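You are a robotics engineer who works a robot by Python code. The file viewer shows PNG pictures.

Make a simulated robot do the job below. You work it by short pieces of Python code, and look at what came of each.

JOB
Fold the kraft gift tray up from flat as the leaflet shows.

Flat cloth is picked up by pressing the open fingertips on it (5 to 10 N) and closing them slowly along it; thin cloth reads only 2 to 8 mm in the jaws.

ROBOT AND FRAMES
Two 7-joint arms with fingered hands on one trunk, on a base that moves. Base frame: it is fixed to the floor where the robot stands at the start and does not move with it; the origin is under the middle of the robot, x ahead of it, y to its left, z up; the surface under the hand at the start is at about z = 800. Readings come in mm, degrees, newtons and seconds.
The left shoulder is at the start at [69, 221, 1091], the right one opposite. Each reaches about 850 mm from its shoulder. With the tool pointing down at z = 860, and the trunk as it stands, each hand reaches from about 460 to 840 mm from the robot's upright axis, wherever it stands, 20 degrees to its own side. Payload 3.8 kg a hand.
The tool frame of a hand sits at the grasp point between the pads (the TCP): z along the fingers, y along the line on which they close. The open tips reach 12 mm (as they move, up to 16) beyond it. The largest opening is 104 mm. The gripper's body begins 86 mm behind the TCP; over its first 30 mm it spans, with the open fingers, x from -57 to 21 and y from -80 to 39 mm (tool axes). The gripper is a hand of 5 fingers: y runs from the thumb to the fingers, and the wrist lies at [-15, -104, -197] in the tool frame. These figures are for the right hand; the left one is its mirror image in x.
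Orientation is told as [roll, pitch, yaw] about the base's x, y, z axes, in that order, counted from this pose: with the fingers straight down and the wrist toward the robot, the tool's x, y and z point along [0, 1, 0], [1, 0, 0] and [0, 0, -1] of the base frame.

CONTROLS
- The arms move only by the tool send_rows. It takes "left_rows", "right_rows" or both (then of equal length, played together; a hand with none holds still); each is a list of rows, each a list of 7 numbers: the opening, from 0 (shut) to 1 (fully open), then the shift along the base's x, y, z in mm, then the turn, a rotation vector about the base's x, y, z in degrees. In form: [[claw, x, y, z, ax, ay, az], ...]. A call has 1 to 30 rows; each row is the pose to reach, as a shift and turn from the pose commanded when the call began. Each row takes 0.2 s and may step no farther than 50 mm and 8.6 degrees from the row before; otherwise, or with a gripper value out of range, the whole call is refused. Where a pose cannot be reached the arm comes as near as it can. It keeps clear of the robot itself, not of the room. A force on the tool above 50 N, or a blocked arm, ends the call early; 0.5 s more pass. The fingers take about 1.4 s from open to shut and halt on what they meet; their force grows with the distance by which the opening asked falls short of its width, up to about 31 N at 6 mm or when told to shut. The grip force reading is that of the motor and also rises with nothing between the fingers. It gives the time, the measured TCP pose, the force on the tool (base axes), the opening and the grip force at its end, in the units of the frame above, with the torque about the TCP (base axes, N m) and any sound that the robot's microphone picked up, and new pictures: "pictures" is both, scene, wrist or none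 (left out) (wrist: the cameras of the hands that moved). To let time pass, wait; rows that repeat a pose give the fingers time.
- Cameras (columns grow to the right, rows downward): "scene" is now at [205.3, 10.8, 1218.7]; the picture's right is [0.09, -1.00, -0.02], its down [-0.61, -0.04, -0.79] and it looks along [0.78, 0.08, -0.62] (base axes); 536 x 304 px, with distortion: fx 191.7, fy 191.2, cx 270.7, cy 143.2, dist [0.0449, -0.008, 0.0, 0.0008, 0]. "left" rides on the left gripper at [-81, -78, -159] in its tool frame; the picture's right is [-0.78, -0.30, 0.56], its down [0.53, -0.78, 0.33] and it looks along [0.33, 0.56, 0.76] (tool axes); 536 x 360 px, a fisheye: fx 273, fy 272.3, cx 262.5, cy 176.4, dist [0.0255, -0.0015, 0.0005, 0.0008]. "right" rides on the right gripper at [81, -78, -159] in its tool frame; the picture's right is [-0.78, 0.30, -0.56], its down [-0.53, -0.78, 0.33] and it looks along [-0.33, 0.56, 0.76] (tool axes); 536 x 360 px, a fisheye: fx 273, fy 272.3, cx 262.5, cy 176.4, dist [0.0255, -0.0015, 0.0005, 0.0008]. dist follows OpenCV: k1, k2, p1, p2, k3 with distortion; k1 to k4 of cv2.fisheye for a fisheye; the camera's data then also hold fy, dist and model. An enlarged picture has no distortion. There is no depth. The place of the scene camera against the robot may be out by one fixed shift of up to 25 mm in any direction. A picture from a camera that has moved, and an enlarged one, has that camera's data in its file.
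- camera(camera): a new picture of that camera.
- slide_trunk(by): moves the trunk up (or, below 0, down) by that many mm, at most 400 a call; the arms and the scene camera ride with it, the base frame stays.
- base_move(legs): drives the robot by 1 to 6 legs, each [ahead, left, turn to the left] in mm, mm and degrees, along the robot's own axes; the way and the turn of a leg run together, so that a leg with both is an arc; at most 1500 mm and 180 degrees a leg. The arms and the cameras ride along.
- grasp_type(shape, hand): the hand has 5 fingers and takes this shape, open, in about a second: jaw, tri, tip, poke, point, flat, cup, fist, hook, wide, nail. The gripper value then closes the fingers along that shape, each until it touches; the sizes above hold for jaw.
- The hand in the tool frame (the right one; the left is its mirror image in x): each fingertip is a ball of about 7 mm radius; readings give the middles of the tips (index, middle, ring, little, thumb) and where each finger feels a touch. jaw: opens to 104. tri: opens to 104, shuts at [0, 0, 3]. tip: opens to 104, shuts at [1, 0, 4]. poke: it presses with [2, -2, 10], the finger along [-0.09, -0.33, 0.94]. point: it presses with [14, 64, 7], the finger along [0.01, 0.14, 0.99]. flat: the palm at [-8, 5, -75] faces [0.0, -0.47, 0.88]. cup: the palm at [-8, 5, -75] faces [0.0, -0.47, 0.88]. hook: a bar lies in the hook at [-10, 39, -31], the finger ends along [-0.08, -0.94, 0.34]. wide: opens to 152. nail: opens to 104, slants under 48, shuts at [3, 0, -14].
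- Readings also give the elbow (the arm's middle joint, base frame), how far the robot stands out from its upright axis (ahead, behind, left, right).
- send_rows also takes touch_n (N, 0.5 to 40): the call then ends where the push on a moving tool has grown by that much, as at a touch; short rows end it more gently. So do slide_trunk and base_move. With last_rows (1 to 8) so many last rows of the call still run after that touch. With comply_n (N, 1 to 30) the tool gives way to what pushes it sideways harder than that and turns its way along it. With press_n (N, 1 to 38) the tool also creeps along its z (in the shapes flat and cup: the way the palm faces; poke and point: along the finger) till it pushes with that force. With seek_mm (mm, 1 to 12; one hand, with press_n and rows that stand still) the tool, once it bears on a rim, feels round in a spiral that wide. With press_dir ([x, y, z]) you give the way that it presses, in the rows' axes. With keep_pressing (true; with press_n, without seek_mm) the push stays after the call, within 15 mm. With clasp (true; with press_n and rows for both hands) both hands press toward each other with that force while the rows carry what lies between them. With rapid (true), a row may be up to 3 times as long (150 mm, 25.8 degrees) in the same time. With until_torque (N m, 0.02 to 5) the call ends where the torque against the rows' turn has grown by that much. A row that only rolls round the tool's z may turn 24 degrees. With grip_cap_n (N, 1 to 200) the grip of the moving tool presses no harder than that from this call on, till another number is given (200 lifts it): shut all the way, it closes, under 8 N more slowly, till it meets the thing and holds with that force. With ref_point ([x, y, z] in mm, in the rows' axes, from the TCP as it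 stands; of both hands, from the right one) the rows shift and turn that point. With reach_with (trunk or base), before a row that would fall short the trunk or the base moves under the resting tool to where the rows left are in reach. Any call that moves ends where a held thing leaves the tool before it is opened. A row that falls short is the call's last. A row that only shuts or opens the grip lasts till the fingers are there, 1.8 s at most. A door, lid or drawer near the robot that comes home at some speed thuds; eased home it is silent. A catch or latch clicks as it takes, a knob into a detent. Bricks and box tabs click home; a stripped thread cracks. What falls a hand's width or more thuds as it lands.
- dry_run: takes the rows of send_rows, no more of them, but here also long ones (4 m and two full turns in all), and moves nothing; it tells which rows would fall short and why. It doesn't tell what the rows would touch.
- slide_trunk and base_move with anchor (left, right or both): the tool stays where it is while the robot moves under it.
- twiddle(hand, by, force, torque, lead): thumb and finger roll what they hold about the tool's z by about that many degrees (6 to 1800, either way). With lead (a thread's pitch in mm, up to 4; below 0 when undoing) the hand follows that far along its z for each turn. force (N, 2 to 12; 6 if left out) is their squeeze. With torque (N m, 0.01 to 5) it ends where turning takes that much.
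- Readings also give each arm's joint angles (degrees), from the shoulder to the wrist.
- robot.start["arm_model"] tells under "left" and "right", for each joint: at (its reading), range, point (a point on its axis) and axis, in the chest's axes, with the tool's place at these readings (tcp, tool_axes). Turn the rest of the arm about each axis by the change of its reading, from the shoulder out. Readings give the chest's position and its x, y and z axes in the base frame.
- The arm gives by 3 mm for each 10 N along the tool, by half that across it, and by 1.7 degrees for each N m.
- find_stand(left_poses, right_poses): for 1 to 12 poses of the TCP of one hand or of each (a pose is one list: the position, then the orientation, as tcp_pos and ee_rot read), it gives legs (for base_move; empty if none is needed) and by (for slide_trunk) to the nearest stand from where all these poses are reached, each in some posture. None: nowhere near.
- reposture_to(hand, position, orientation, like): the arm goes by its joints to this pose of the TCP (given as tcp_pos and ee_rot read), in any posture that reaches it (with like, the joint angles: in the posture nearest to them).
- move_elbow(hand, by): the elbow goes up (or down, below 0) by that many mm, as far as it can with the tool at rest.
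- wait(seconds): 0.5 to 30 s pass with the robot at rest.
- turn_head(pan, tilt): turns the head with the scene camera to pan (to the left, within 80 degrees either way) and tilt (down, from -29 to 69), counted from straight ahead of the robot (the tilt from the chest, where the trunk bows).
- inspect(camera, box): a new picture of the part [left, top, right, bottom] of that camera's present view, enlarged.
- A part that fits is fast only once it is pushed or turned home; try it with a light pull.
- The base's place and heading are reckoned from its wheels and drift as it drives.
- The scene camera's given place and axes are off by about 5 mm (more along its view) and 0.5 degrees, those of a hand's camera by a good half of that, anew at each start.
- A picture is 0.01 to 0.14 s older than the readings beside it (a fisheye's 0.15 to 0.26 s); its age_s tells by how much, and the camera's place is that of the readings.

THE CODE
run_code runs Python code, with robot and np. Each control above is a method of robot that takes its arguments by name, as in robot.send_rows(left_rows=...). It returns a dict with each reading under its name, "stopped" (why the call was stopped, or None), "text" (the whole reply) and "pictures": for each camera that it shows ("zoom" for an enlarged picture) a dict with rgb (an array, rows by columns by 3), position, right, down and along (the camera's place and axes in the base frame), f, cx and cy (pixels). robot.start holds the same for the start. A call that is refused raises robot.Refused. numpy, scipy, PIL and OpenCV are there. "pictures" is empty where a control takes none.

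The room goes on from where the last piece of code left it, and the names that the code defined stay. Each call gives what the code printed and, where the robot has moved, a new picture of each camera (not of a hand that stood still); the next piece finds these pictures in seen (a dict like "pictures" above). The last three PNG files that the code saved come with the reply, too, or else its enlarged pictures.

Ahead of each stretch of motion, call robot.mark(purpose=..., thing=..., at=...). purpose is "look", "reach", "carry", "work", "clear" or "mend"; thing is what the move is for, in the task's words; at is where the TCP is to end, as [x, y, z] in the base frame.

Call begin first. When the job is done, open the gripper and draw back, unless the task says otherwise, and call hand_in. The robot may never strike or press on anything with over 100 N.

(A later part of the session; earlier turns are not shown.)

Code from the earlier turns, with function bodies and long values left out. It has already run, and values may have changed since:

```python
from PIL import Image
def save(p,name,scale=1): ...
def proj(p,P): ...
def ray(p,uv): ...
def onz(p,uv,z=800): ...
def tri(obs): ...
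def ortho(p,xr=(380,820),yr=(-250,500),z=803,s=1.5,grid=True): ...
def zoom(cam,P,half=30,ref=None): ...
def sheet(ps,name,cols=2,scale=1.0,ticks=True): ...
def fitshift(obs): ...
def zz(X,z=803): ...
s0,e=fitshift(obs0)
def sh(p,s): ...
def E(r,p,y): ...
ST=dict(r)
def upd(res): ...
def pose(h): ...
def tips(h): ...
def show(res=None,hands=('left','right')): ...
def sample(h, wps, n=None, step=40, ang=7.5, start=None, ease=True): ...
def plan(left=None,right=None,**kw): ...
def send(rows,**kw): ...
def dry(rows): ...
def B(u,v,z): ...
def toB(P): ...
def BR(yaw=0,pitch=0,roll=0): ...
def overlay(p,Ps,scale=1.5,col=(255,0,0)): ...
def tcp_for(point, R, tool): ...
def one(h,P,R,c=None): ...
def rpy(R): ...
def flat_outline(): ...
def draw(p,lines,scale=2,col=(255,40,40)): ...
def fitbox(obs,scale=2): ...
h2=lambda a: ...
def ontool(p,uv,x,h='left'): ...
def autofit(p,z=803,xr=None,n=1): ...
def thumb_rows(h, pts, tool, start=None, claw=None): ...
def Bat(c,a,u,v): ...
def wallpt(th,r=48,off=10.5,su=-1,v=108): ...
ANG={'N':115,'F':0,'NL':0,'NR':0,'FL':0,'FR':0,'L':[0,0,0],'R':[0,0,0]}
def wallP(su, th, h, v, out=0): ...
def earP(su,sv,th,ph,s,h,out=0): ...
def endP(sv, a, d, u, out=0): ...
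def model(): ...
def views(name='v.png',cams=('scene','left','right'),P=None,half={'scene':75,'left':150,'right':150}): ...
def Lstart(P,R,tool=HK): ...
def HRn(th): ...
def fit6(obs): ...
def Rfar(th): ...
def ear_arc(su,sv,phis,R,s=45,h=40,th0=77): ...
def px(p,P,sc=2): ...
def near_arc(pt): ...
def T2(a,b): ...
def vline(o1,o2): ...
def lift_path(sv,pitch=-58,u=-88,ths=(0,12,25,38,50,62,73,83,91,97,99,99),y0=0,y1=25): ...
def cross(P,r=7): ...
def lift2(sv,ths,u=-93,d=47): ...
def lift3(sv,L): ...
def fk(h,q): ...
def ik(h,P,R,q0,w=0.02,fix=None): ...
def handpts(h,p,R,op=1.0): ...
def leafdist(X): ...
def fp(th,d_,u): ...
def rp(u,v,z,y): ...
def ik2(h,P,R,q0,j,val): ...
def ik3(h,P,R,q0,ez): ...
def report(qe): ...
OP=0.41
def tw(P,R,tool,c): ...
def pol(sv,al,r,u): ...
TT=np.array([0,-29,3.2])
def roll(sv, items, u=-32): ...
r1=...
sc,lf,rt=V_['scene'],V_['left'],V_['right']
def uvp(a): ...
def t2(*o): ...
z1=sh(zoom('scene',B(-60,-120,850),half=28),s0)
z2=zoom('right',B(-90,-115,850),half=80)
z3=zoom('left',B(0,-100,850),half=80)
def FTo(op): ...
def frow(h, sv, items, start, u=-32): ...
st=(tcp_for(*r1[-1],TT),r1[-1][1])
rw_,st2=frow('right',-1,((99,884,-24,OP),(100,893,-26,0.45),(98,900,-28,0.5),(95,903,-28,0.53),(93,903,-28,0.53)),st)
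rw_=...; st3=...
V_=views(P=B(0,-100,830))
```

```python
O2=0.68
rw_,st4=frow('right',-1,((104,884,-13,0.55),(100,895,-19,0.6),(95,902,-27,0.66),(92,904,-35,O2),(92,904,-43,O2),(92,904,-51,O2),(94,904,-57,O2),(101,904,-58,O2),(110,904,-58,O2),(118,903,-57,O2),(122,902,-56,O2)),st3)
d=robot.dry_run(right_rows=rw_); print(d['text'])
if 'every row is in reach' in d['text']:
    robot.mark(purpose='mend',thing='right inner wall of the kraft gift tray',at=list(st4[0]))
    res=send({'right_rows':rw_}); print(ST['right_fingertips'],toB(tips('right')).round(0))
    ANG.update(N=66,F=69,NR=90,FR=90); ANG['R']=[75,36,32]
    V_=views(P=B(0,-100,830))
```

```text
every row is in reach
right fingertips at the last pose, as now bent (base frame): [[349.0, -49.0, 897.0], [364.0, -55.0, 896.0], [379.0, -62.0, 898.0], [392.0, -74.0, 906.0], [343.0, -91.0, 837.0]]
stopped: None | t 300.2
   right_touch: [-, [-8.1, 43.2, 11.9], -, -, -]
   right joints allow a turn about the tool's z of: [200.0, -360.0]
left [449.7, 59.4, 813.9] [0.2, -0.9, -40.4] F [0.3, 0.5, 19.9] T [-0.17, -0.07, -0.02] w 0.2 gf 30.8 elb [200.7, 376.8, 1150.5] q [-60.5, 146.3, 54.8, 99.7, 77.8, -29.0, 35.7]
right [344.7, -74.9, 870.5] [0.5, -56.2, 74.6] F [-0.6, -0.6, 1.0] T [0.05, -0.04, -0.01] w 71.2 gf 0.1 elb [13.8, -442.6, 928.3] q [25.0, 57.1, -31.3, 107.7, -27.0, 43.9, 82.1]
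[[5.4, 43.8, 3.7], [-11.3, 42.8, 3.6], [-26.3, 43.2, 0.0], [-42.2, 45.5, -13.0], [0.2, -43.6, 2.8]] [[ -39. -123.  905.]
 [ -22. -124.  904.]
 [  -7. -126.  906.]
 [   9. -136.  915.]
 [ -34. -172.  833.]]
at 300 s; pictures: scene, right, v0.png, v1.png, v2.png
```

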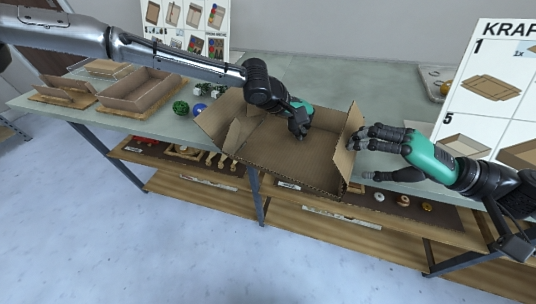

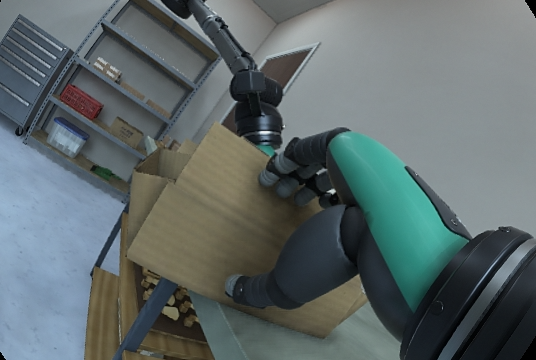

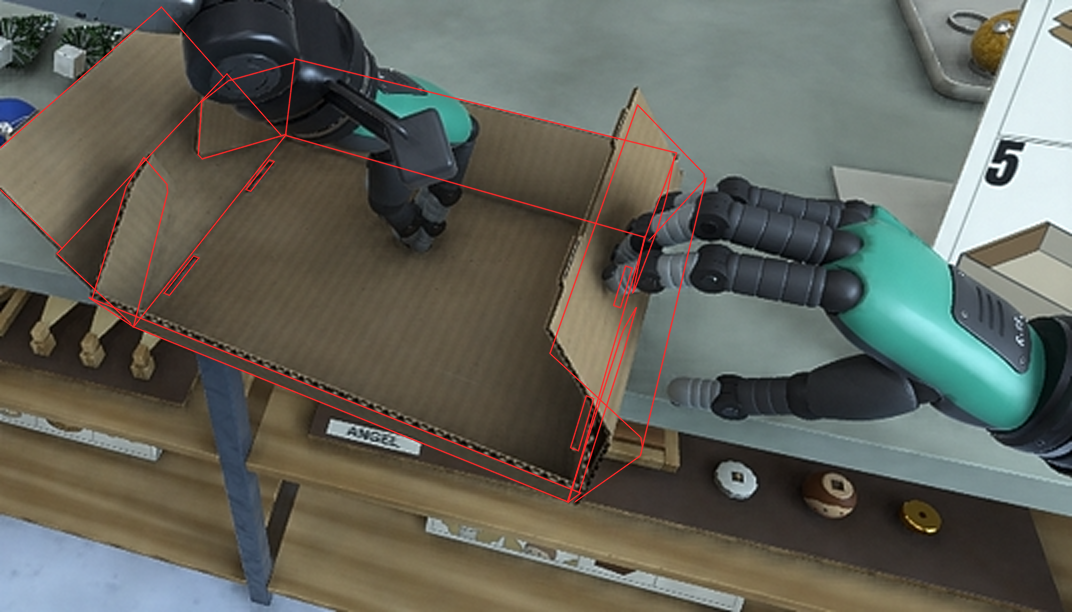

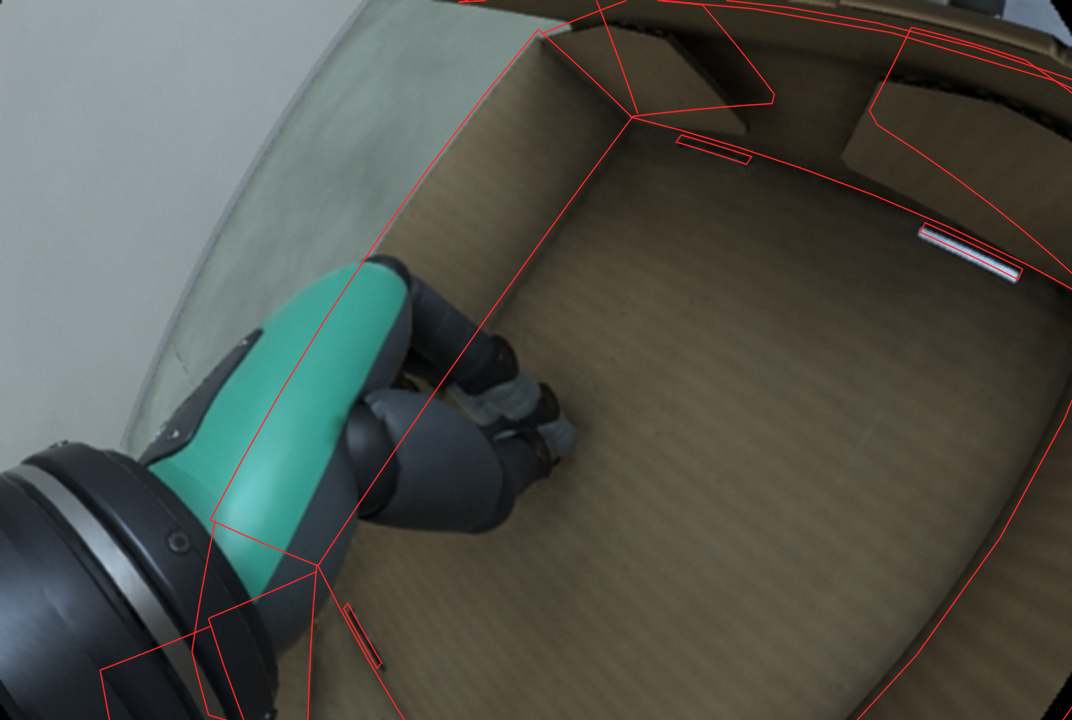

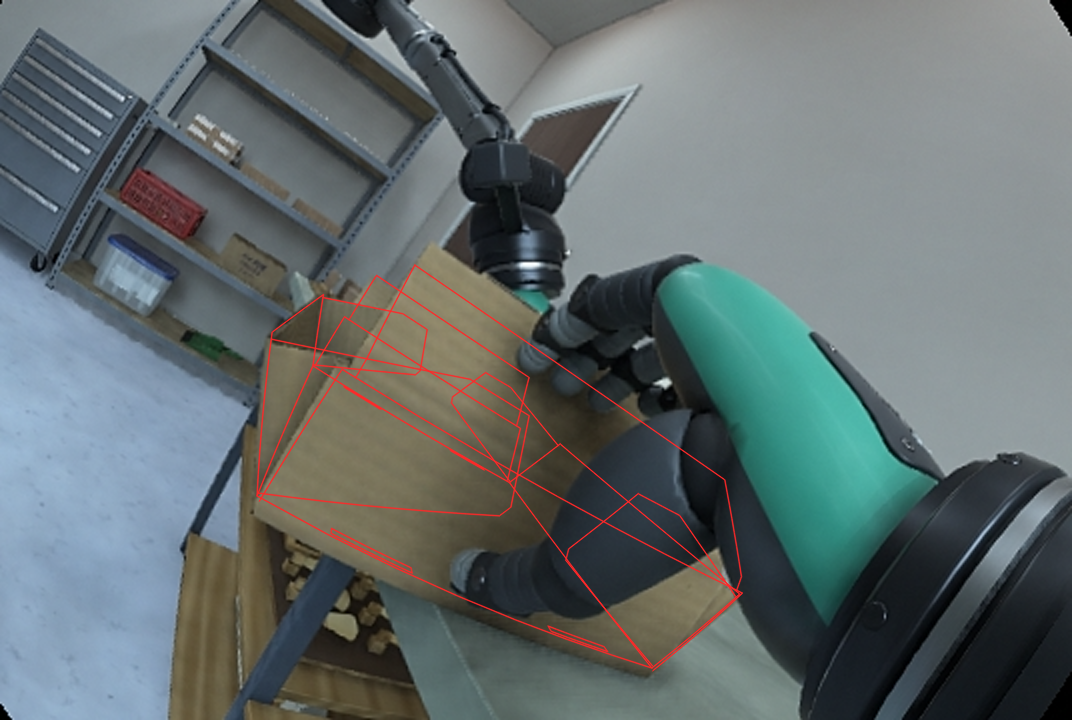

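```python
def ftip(th0,A,a1,off=10.5):
    b=A-th0; P=endP(1,[th0,b*0.53,b*0.47],63+a1,0,off); return P[1],P[2]
items=[]
for th0,A,a1,p in ((90,125,50,-56),(91,132,55,-55),(91,141,56,-53),(91,150,56,-50),(91,159,56,-45),(90,167,56,-39),(88,175,56,-33),(85,182,56,-27),(83,188,56,-23)):
    v,z_=ftip(th0,A,a1); items.append((v,z_-1.5,p,O2)); print(th0,A,round(v),round(z_),'thumb',round(v+85.7*np.cos(np.radians(p))),round(z_+85.7*np.sin(np.radians(p))))
rw_,st5=frow('right',-1,items,st4)
robot.mark(purpose='work',thing='right inner wall of the kraft gift tray',at=list(st5[0]))
res=send({'right_rows':rw_}); print(ST['right_fingertips'],toB(tips('right')).round(0))
ANG.update(N=80,F=80,NR=110,FR=110); ANG['R']=[83,56,49]
V_=views(P=B(0,-100,830))
```

```text
90 125 121 914 thumb 169 843
91 132 111 915 thumb 160 845
91 141 103 911 thumb 155 843
91 150 97 906 thumb 152 840
91 159 92 899 thumb 152 838
90 167 89 893 thumb 156 839
88 175 88 886 thumb 160 839
85 182 90 879 thumb 166 840
83 188 91 874 thumb 170 840
stopped: None | t 302.5
   right_touch: [[7.8, 44.7, 10.9], [-7.7, 47.9, 12.0], -, -, -]
   right joints allow a turn about the tool's z of: [20.0, -320.0]
left [449.5, 59.6, 814.0] [0.3, -1.0, -40.4] F [0.2, -0.4, 19.3] T [-0.16, -0.04, 0.01] w 0.2 gf 31.2 elb [199.0, 377.9, 1149.9] q [-60.6, 146.4, 54.8, 99.6, 77.7, -29.0, 35.8]
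right [351.4, -55.7, 865.3] [-0.4, -23.9, 74.9] F [-1.0, 2.4, 9.7] T [0.41, -0.18, 0.08] w 73.3 gf 0.1 elb [80.8, -454.8, 1007.5] q [64.0, 63.1, -62.1, 115.4, -69.5, 39.4, 134.9]
[[5.0, 44.2, 3.8], [-10.6, 46.2, 2.6], [-26.3, 43.2, 0.0], [-42.2, 45.5, -13.0], [0.2, -43.6, 2.8]] [[ -37.  -88.  880.]
 [ -21.  -87.  882.]
 [  -6.  -91.  883.]
 [  10.  -94.  896.]
 [ -32. -169.  845.]]
at 302 s; pictures: scene, right, v0.png, v1.png, v2.png
```

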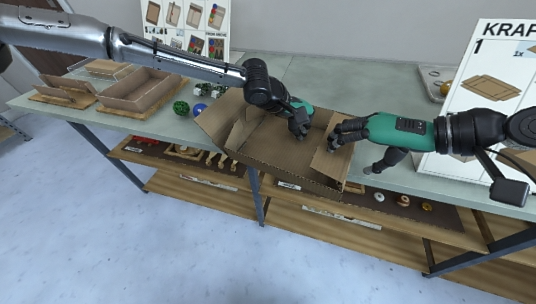

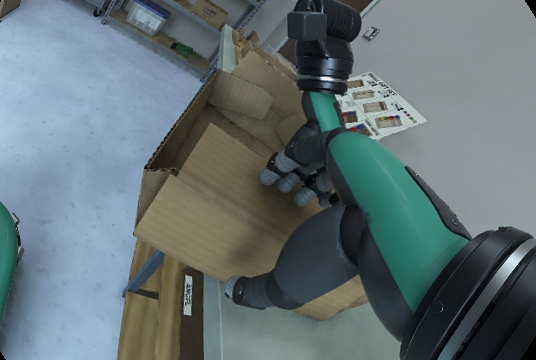

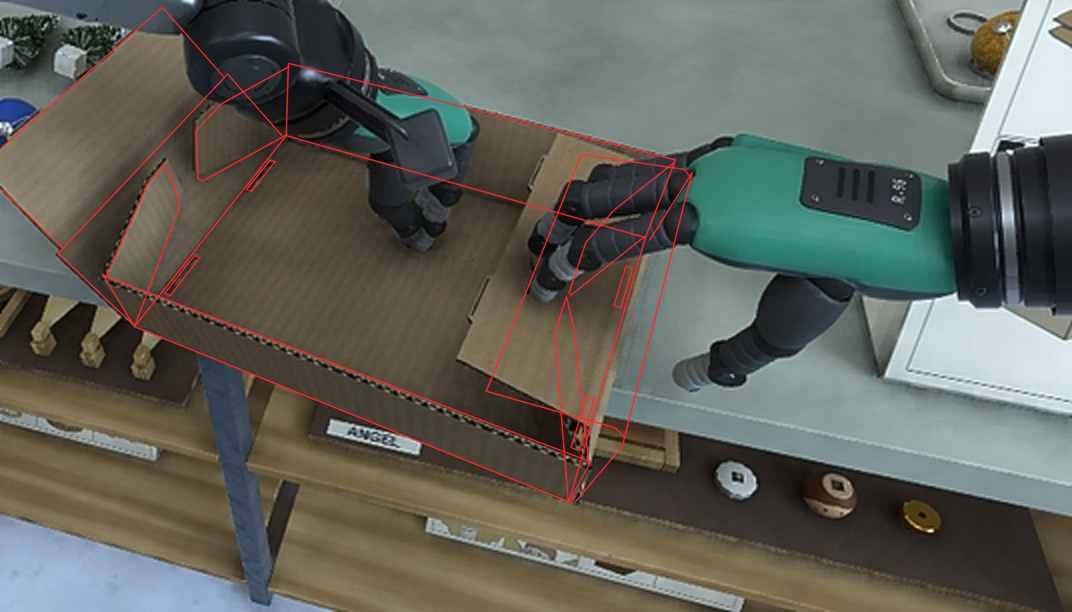

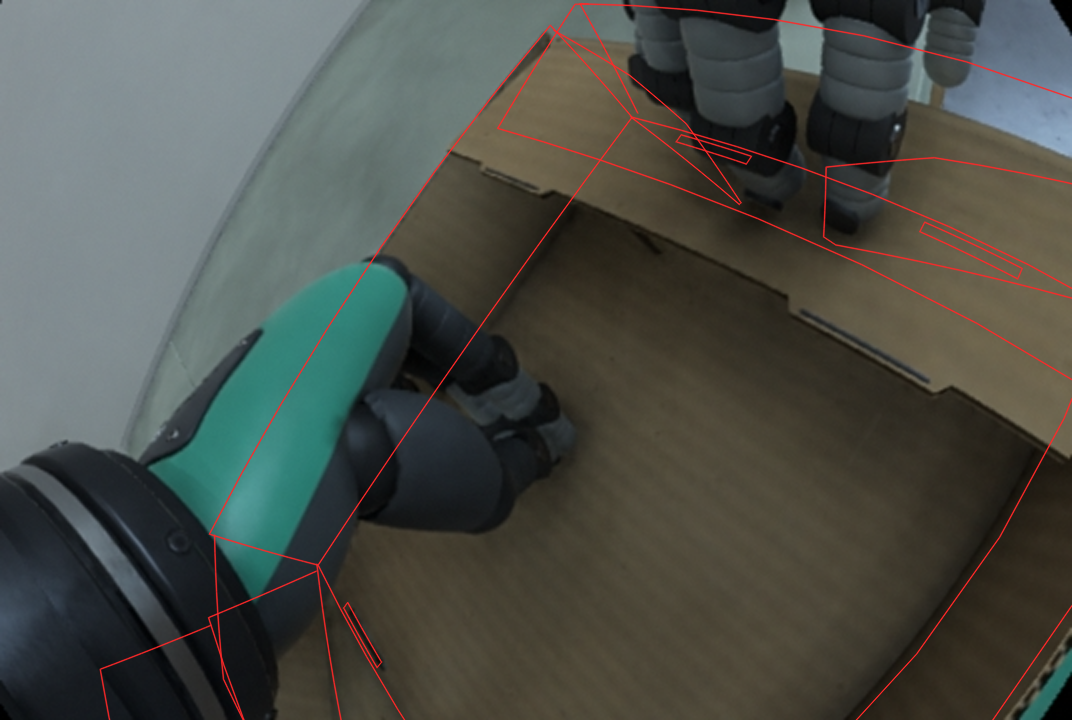

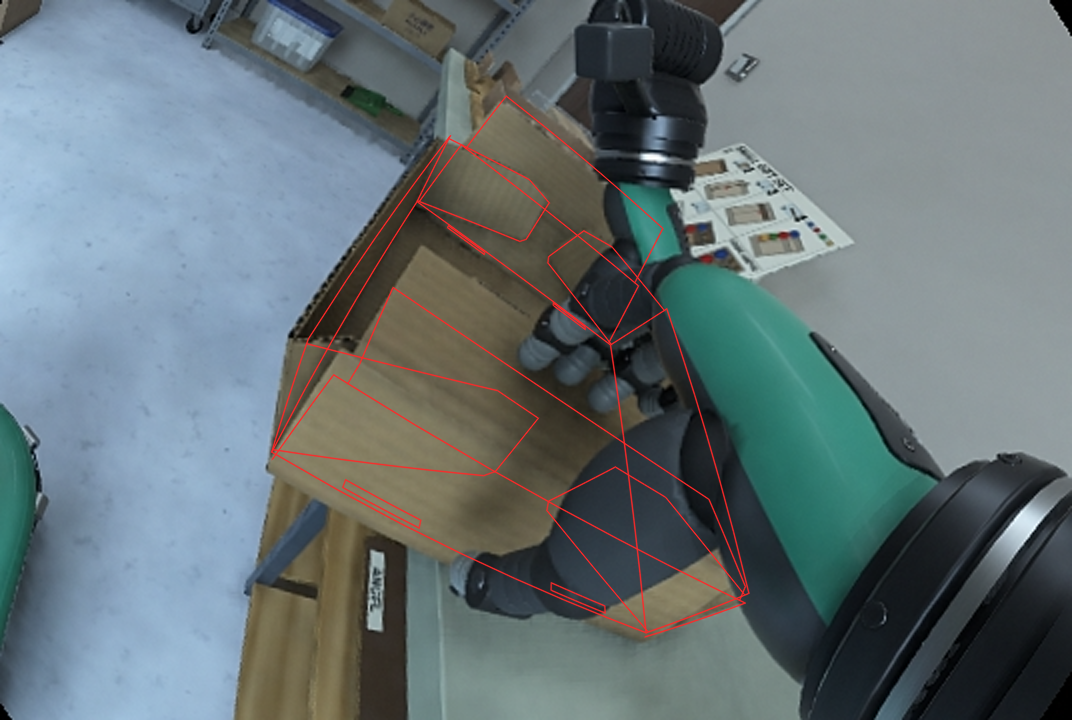

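```python
sc,lf,rt=V_['scene'],V_['left'],V_['right']
print('tip near',t2((sc,(457,357)),(rt,(420,246)),(lf,(1068,459))))
print('H1 near',t2((sc,(590,426)),(rt,(341,352))))
print('nearwall corner',t2((sc,(587,468)),(rt,(289,338))))
for th in (76,80,84):
    for ph in (110,120,130): print(th,ph,px(lf,earP(1,-1,th,ph,96,3)),px(lf,earP(-1,-1,th,ph,96,3)))
z1=sh(zoom('scene',B(-60,-120,850),half=28),s0); save(z1,'v0.png',2)
z3=zoom('left',B(20,-90,830),half=60); a=z3['rgb'].astype(float); Image.fromarray((255*(a/255)**0.6).astype('uint8')).resize((1072,1072)).save('v1.png')
```

```text
tip near (array([-96.3, -64.3, 875.3]), array([1.6, 1.5, 0.7]))
H1 near (array([-101.6, -132.5,  864.7]), array([2.9, 2.9]))
nearwall corner (array([-118.9, -136.2,  860. ]), array([1.6, 1.6]))
76 110 [733. 194.] [828. 232.]
76 120 [695. 225.] [824. 285.]
76 130 [654. 251.] [828. 342.]
80 110 [742. 205.] [826. 241.]
80 120 [703. 235.] [822. 291.]
80 130 [662. 259.] [826. 346.]
84 110 [749. 216.] [825. 249.]
84 120 [711. 245.] [822. 298.]
84 130 [670. 267.] [825. 351.]
at 302 s; pictures: v0.png, v1.png
```

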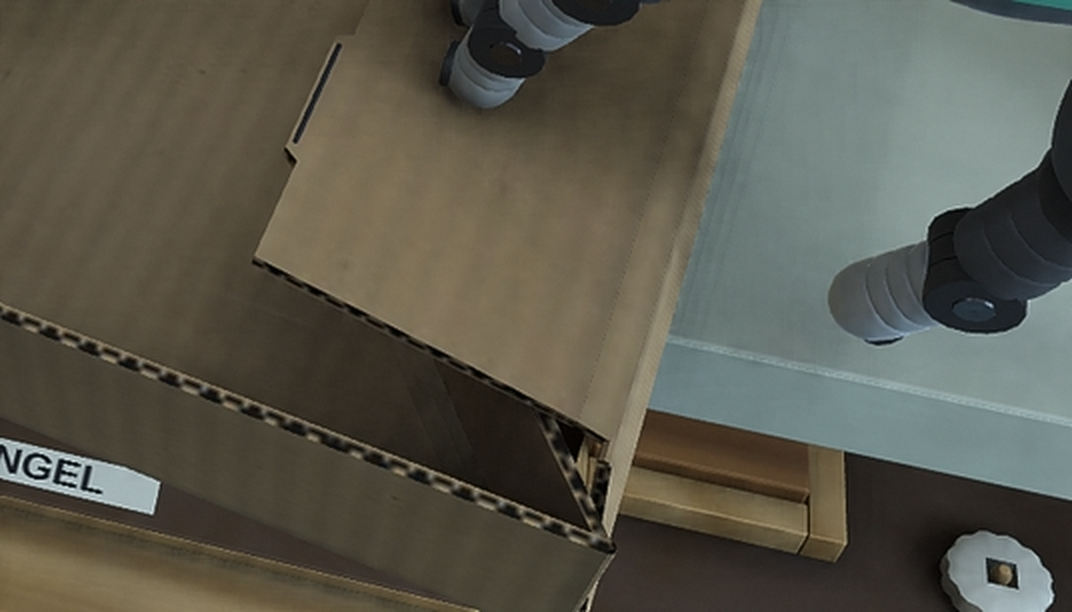

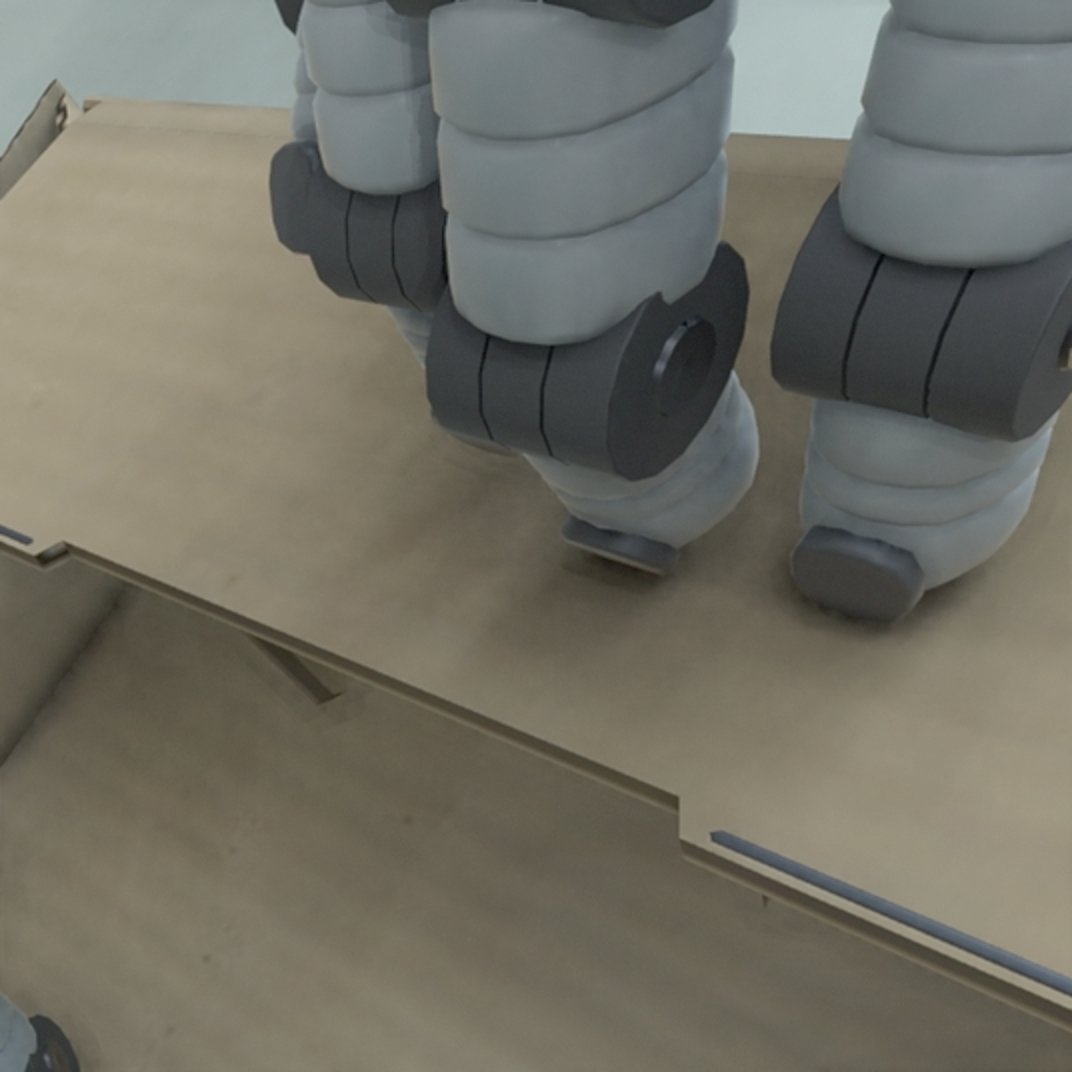

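```python
rw_,st6=frow('right',-1,((87,880,-23,O2),(80,883,-23,O2),(74,882,-23,O2),(72,877,-22,O2),(73,871,-21,O2),(75,865,-20,O2),(78,859,-18,O2),(80,855,-17,O2)),st5)
robot.mark(purpose='work',thing='right inner wall of the kraft gift tray',at=list(st6[0]))
res=send({'right_rows':rw_}); print(ST['right_fingertips'],toB(tips('right')).round(0))
ANG.update(N=88,F=88,NR=120,FR=120); ANG['R']=[88,56,52]
V_=views(P=B(0,-100,830))
```

```text
stopped: None | t 304.7
   right_touch: [[8.9, 45.8, 11.3], [-7.1, 39.7, 9.9], -, -, -]
   right joints allow a turn about the tool's z of: [10.0, -330.0]
left [449.2, 59.7, 814.0] [0.5, -1.1, -40.1] F [4.5, 1.8, 19.4] T [-0.16, -0.05, 0.04] w 0.2 gf 30.8 elb [200.9, 374.9, 1150.4] q [-60.8, 146.4, 54.6, 99.3, 77.2, -28.8, 36.0]
right [354.8, -50.0, 868.6] [-1.4, -20.3, 75.0] F [-8.8, -15.4, 35.9] T [1.43, -0.61, -0.01] w 70.7 gf 0.1 elb [92.2, -445.3, 1008.1] q [68.2, 60.5, -64.5, 115.3, -76.7, 41.8, 142.8]
[[5.0, 44.2, 3.8], [-9.8, 41.0, 2.6], [-26.3, 43.2, 0.0], [-42.2, 45.5, -13.0], [0.2, -43.6, 2.8]] [[ -35.  -81.  880.]
 [ -20.  -85.  881.]
 [  -4.  -83.  884.]
 [  12.  -86.  898.]
 [ -30. -164.  851.]]
at 305 s; pictures: scene, right, v0.png, v1.png, v2.png
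```

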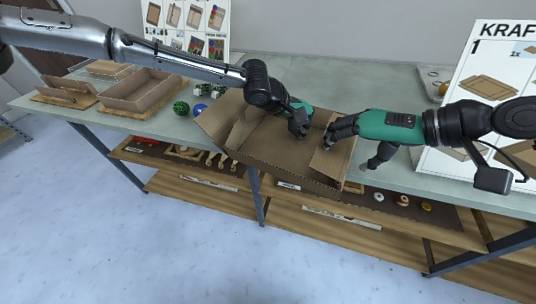

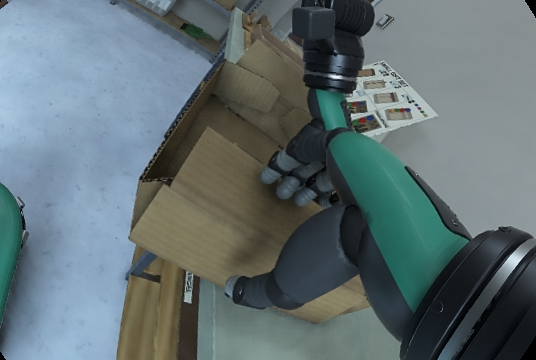

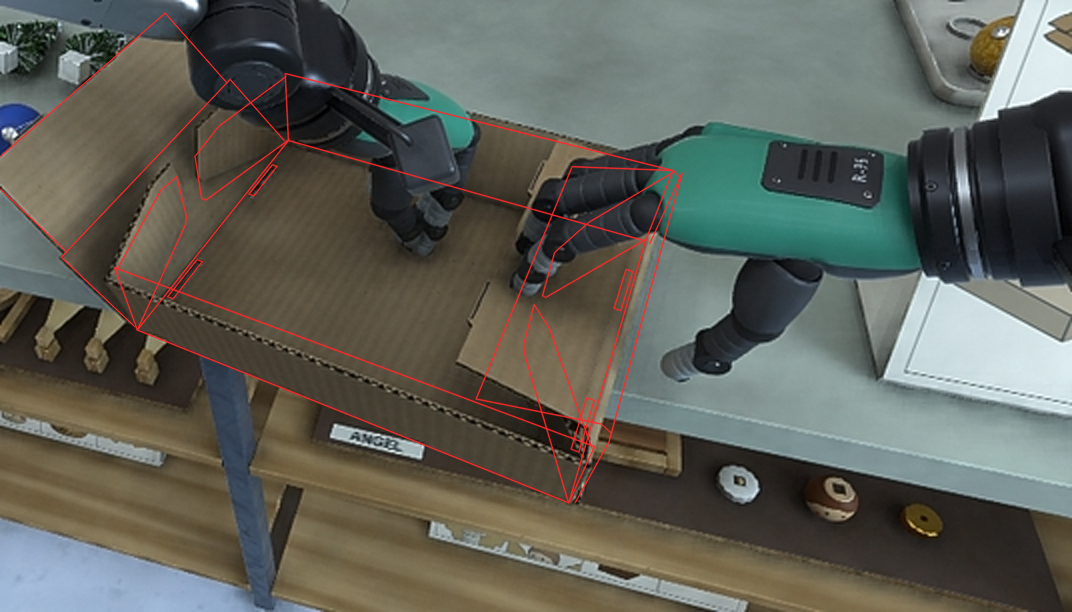

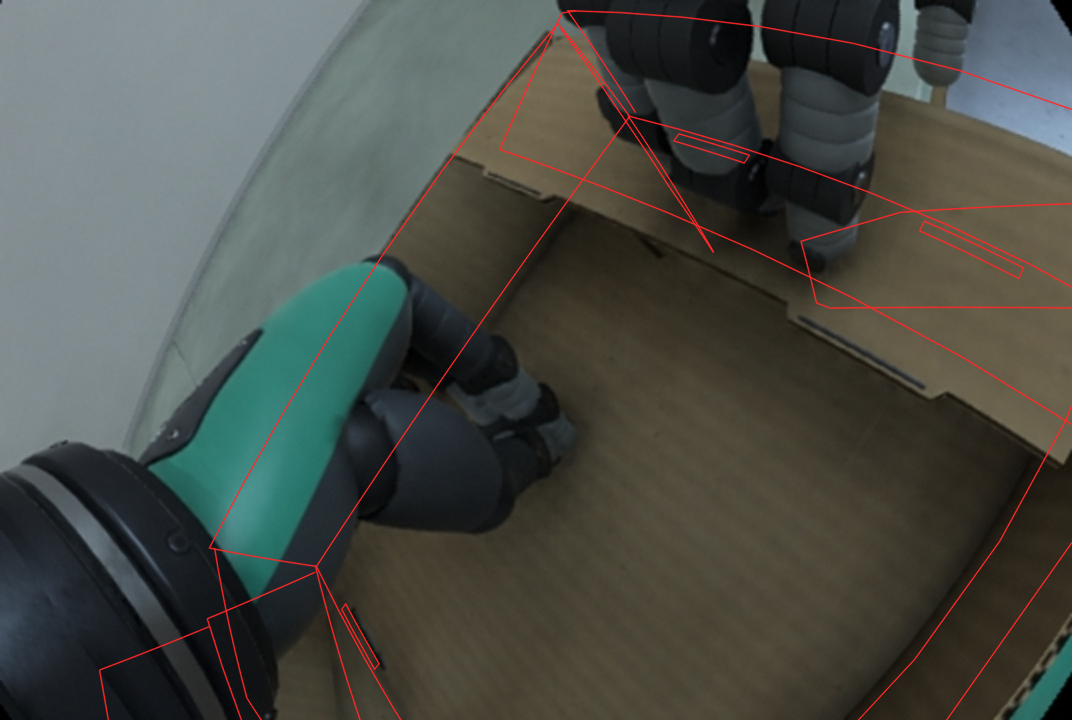

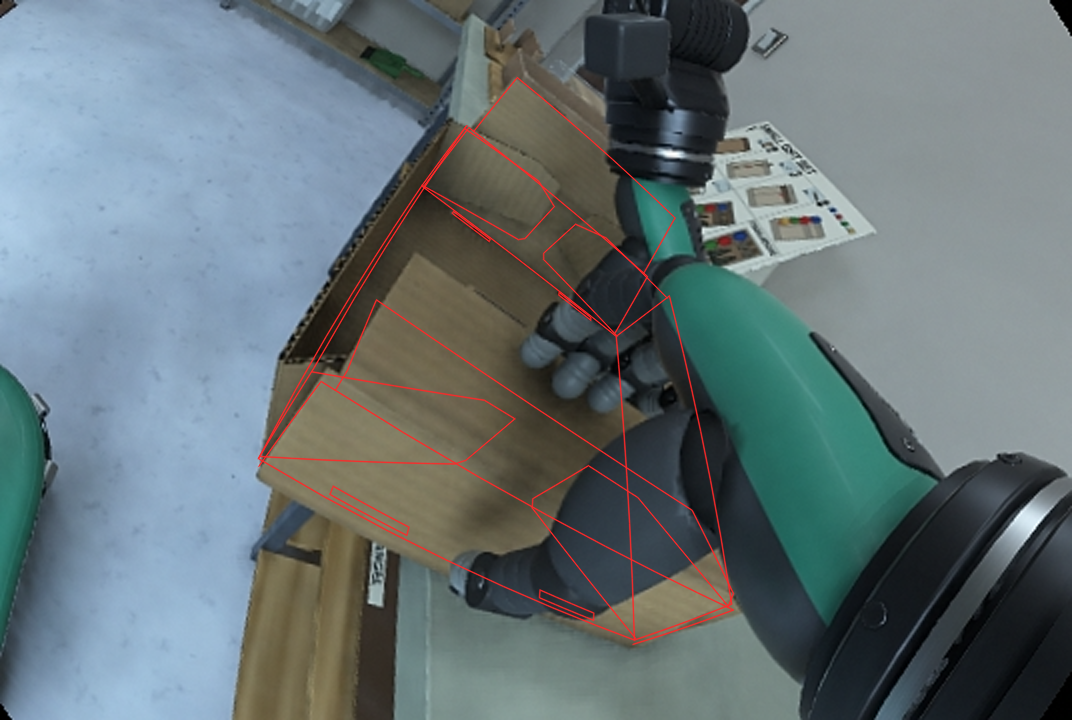

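```python
rw_,st7=frow('right',-1,((80,869,-18,O2),(81,881,-20,O2),(87,892,-22,O2),(97,903,-24,O2),(108,911,-26,O2),(116,915,-27,O2)),st6)
robot.mark(purpose='mend',thing='right inner wall of the kraft gift tray',at=list(st7[0]))
res=send({'right_rows':rw_}); print(ST['right_fingertips'],toB(tips('right')).round(0))
ANG.update(N=75,F=75,NR=100,FR=100); ANG['R']=[88,22,18]
V_=views(P=B(0,-100,830))
```

```text
stopped: None | t 307.0
   right_touch: [[10.2, 47.4, 11.3], -, -, -, -]
   right joints allow a turn about the tool's z of: [20.0, -320.0]
left [449.9, 59.3, 813.9] [0.1, -1.0, -40.3] F [-1.6, 1.7, 21.5] T [-0.2, 0.0, 0.0] w 0.2 gf 30.8 elb [202.3, 377.6, 1153.1] q [-60.5, 146.4, 54.7, 99.6, 77.7, -29.0, 35.9]
right [345.7, -78.0, 899.1] [0.0, -27.2, 74.8] F [-0.7, -0.5, 0.8] T [0.02, -0.06, 0.05] w 70.9 gf 0.0 elb [58.8, -468.2, 1019.2] q [62.2, 68.5, -56.7, 117.6, -60.3, 40.4, 129.8]
[[7.2, 42.7, 3.2], [-10.2, 41.9, 4.0], [-26.3, 43.2, 0.0], [-42.2, 45.5, -13.0], [0.2, -43.6, 2.8]] [[ -39. -114.  916.]
 [ -21. -114.  915.]
 [  -5. -115.  919.]
 [  11. -119.  931.]
 [ -32. -191.  877.]]
at 307 s; pictures: scene, right, v0.png, v1.png, v2.png
```

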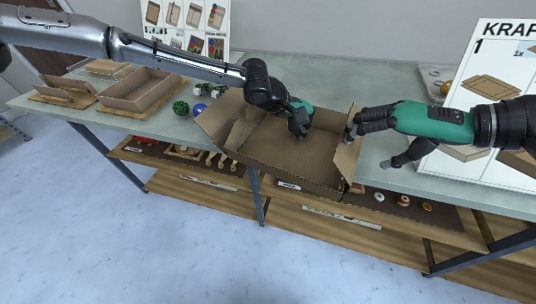

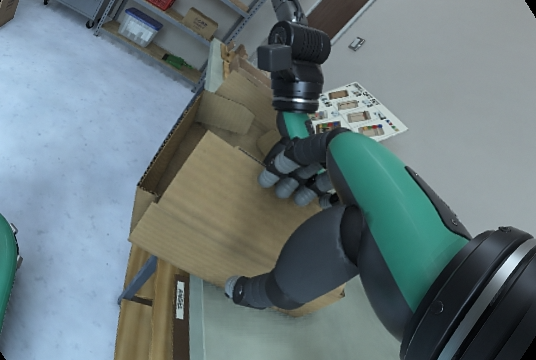

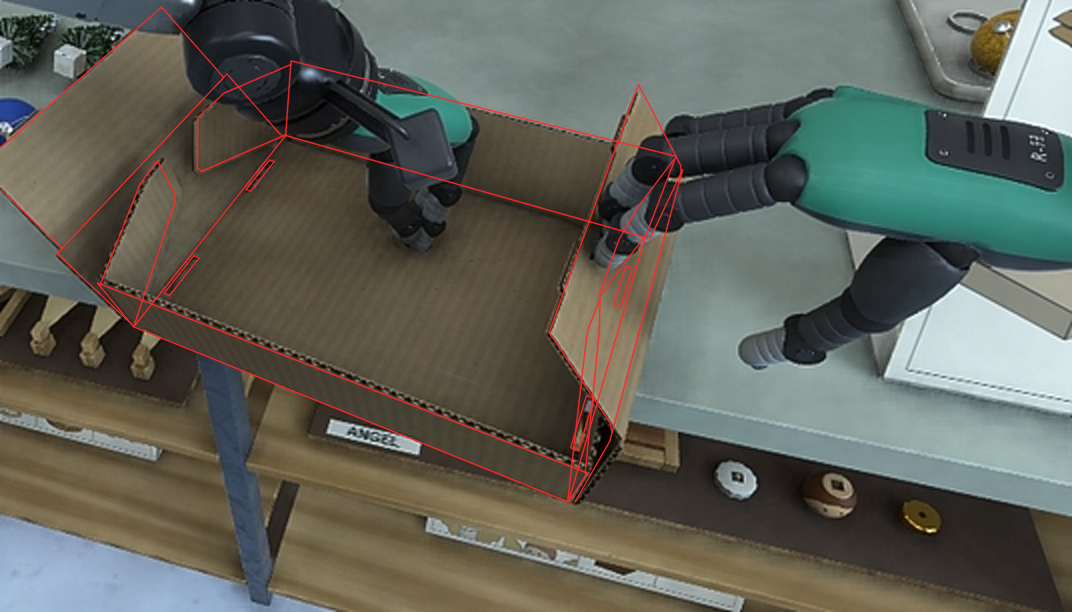

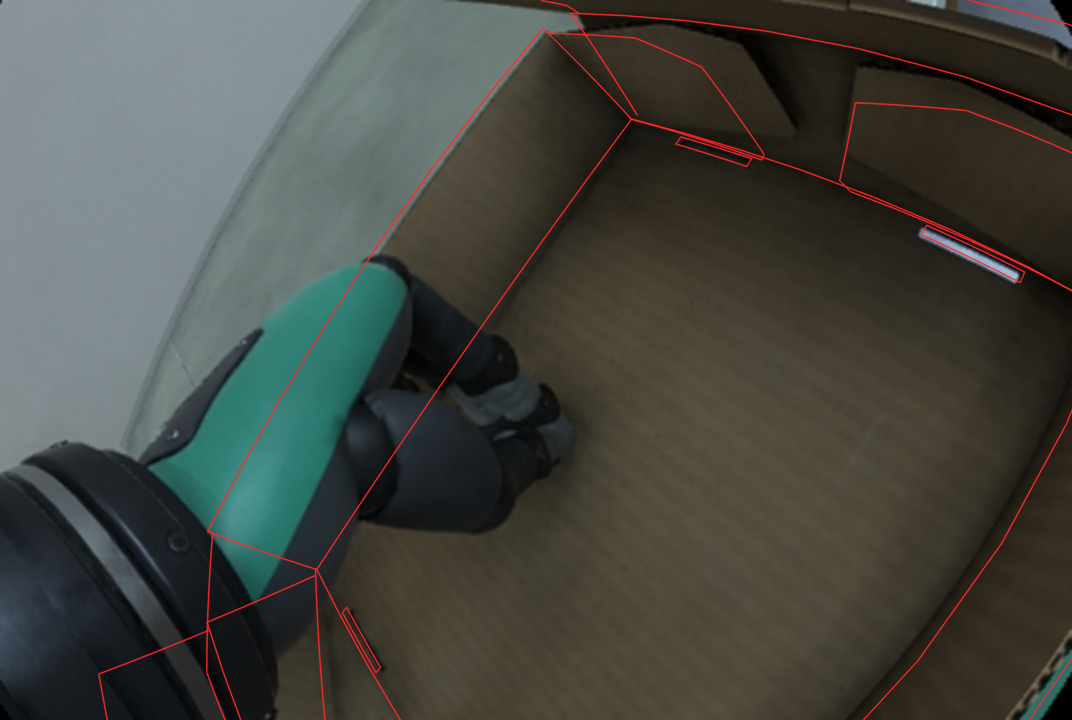

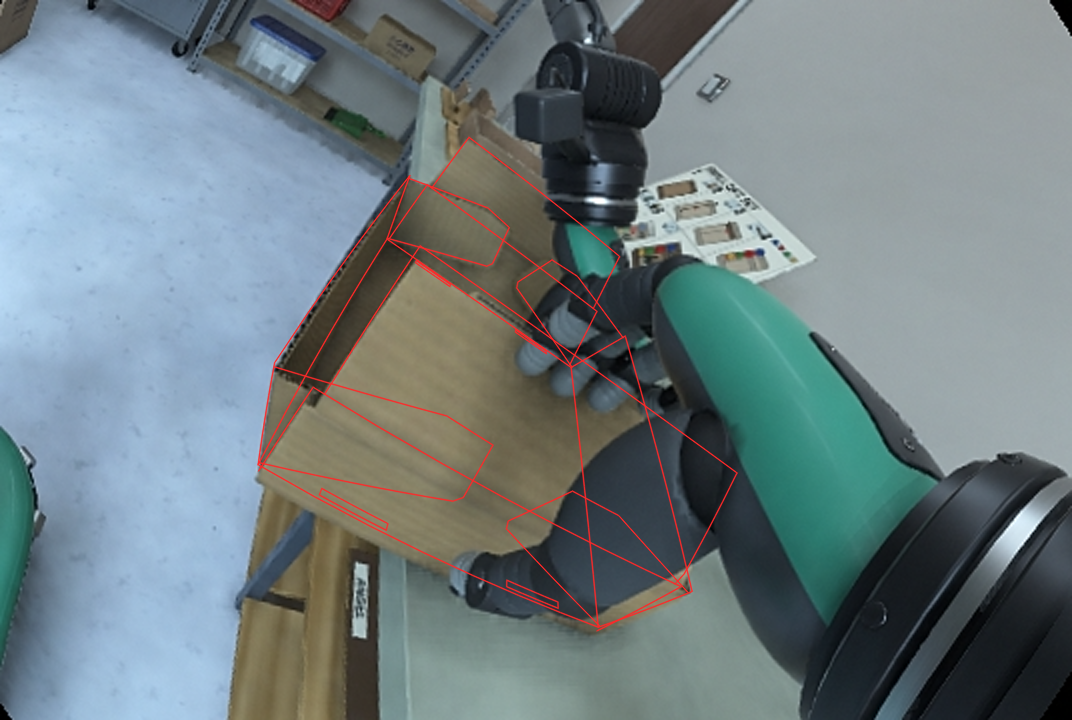

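```python
items=[]
for th0,A,a1,p in ((89,135,58,-27),(90,144,59,-27),(90,153,59,-27),(90,162,58.5,-27),(90,170,58,-27),(89,178,57,-26),(88,186,56,-24),(87,194,55,-21),(86,202,55,-18),(86,209,54,-15)):
    v,z_=ftip(th0,A,a1); items.append((v,z_-2,p,O2)); print(th0,A,round(v),round(z_),'thumb',round(v+85.7*np.cos(np.radians(p))),round(z_+85.7*np.sin(np.radians(p))))
rw_,st8=frow('right',-1,items,st7)
robot.mark(purpose='work',thing='right inner wall of the kraft gift tray',at=list(st8[0]))
res=send({'right_rows':rw_},touch_n=13); print(ST['right_fingertips'],toB(tips('right')).round(0))
ANG.update(N=86,F=86,NR=95,FR=95); ANG['R']=[86,64,57]
V_=views(P=B(0,-100,830))
```

```text
89 135 109 916 thumb 185 877
90 144 100 911 thumb 176 872
90 153 94 905 thumb 170 866
90 162 89 897 thumb 165 858
90 170 86 890 thumb 162 851
89 178 85 883 thumb 162 846
88 186 86 876 thumb 164 841
87 194 88 869 thumb 168 838
86 202 89 861 thumb 171 835
86 209 91 856 thumb 174 833
stopped: None | t 310.3
   right_touch: [[6.1, 39.7, 8.9], [-10.9, 43.5, 12.0], -, -, -]
   right joints allow a turn about the tool's z of: [10.0, -330.0]
left [449.8, 59.3, 813.9] [0.0, -1.1, -40.3] F [1.0, -0.2, 20.6] T [-0.16, -0.02, 0.01] w 0.2 gf 31.5 elb [201.4, 379.1, 1148.4] q [-60.6, 146.4, 54.7, 99.6, 77.6, -28.9, 35.9]
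right [352.4, -55.0, 848.9] [-0.2, -15.8, 74.7] F [0.1, 1.9, 5.1] T [0.17, -0.11, 0.04] w 71.7 gf 0.0 elb [96.4, -445.8, 1006.4] q [68.9, 60.1, -66.1, 114.4, -79.2, 44.8, 144.6]
[[5.4, 43.0, 3.8], [-11.1, 43.4, 3.2], [-26.3, 43.2, 0.0], [-42.2, 45.5, -13.0], [0.2, -43.6, 2.8]] [[ -36.  -87.  857.]
 [ -20.  -87.  858.]
 [  -5.  -88.  861.]
 [  11.  -89.  874.]
 [ -31. -170.  834.]]
at 310 s; pictures: scene, right, v0.png, v1.png, v2.png
```

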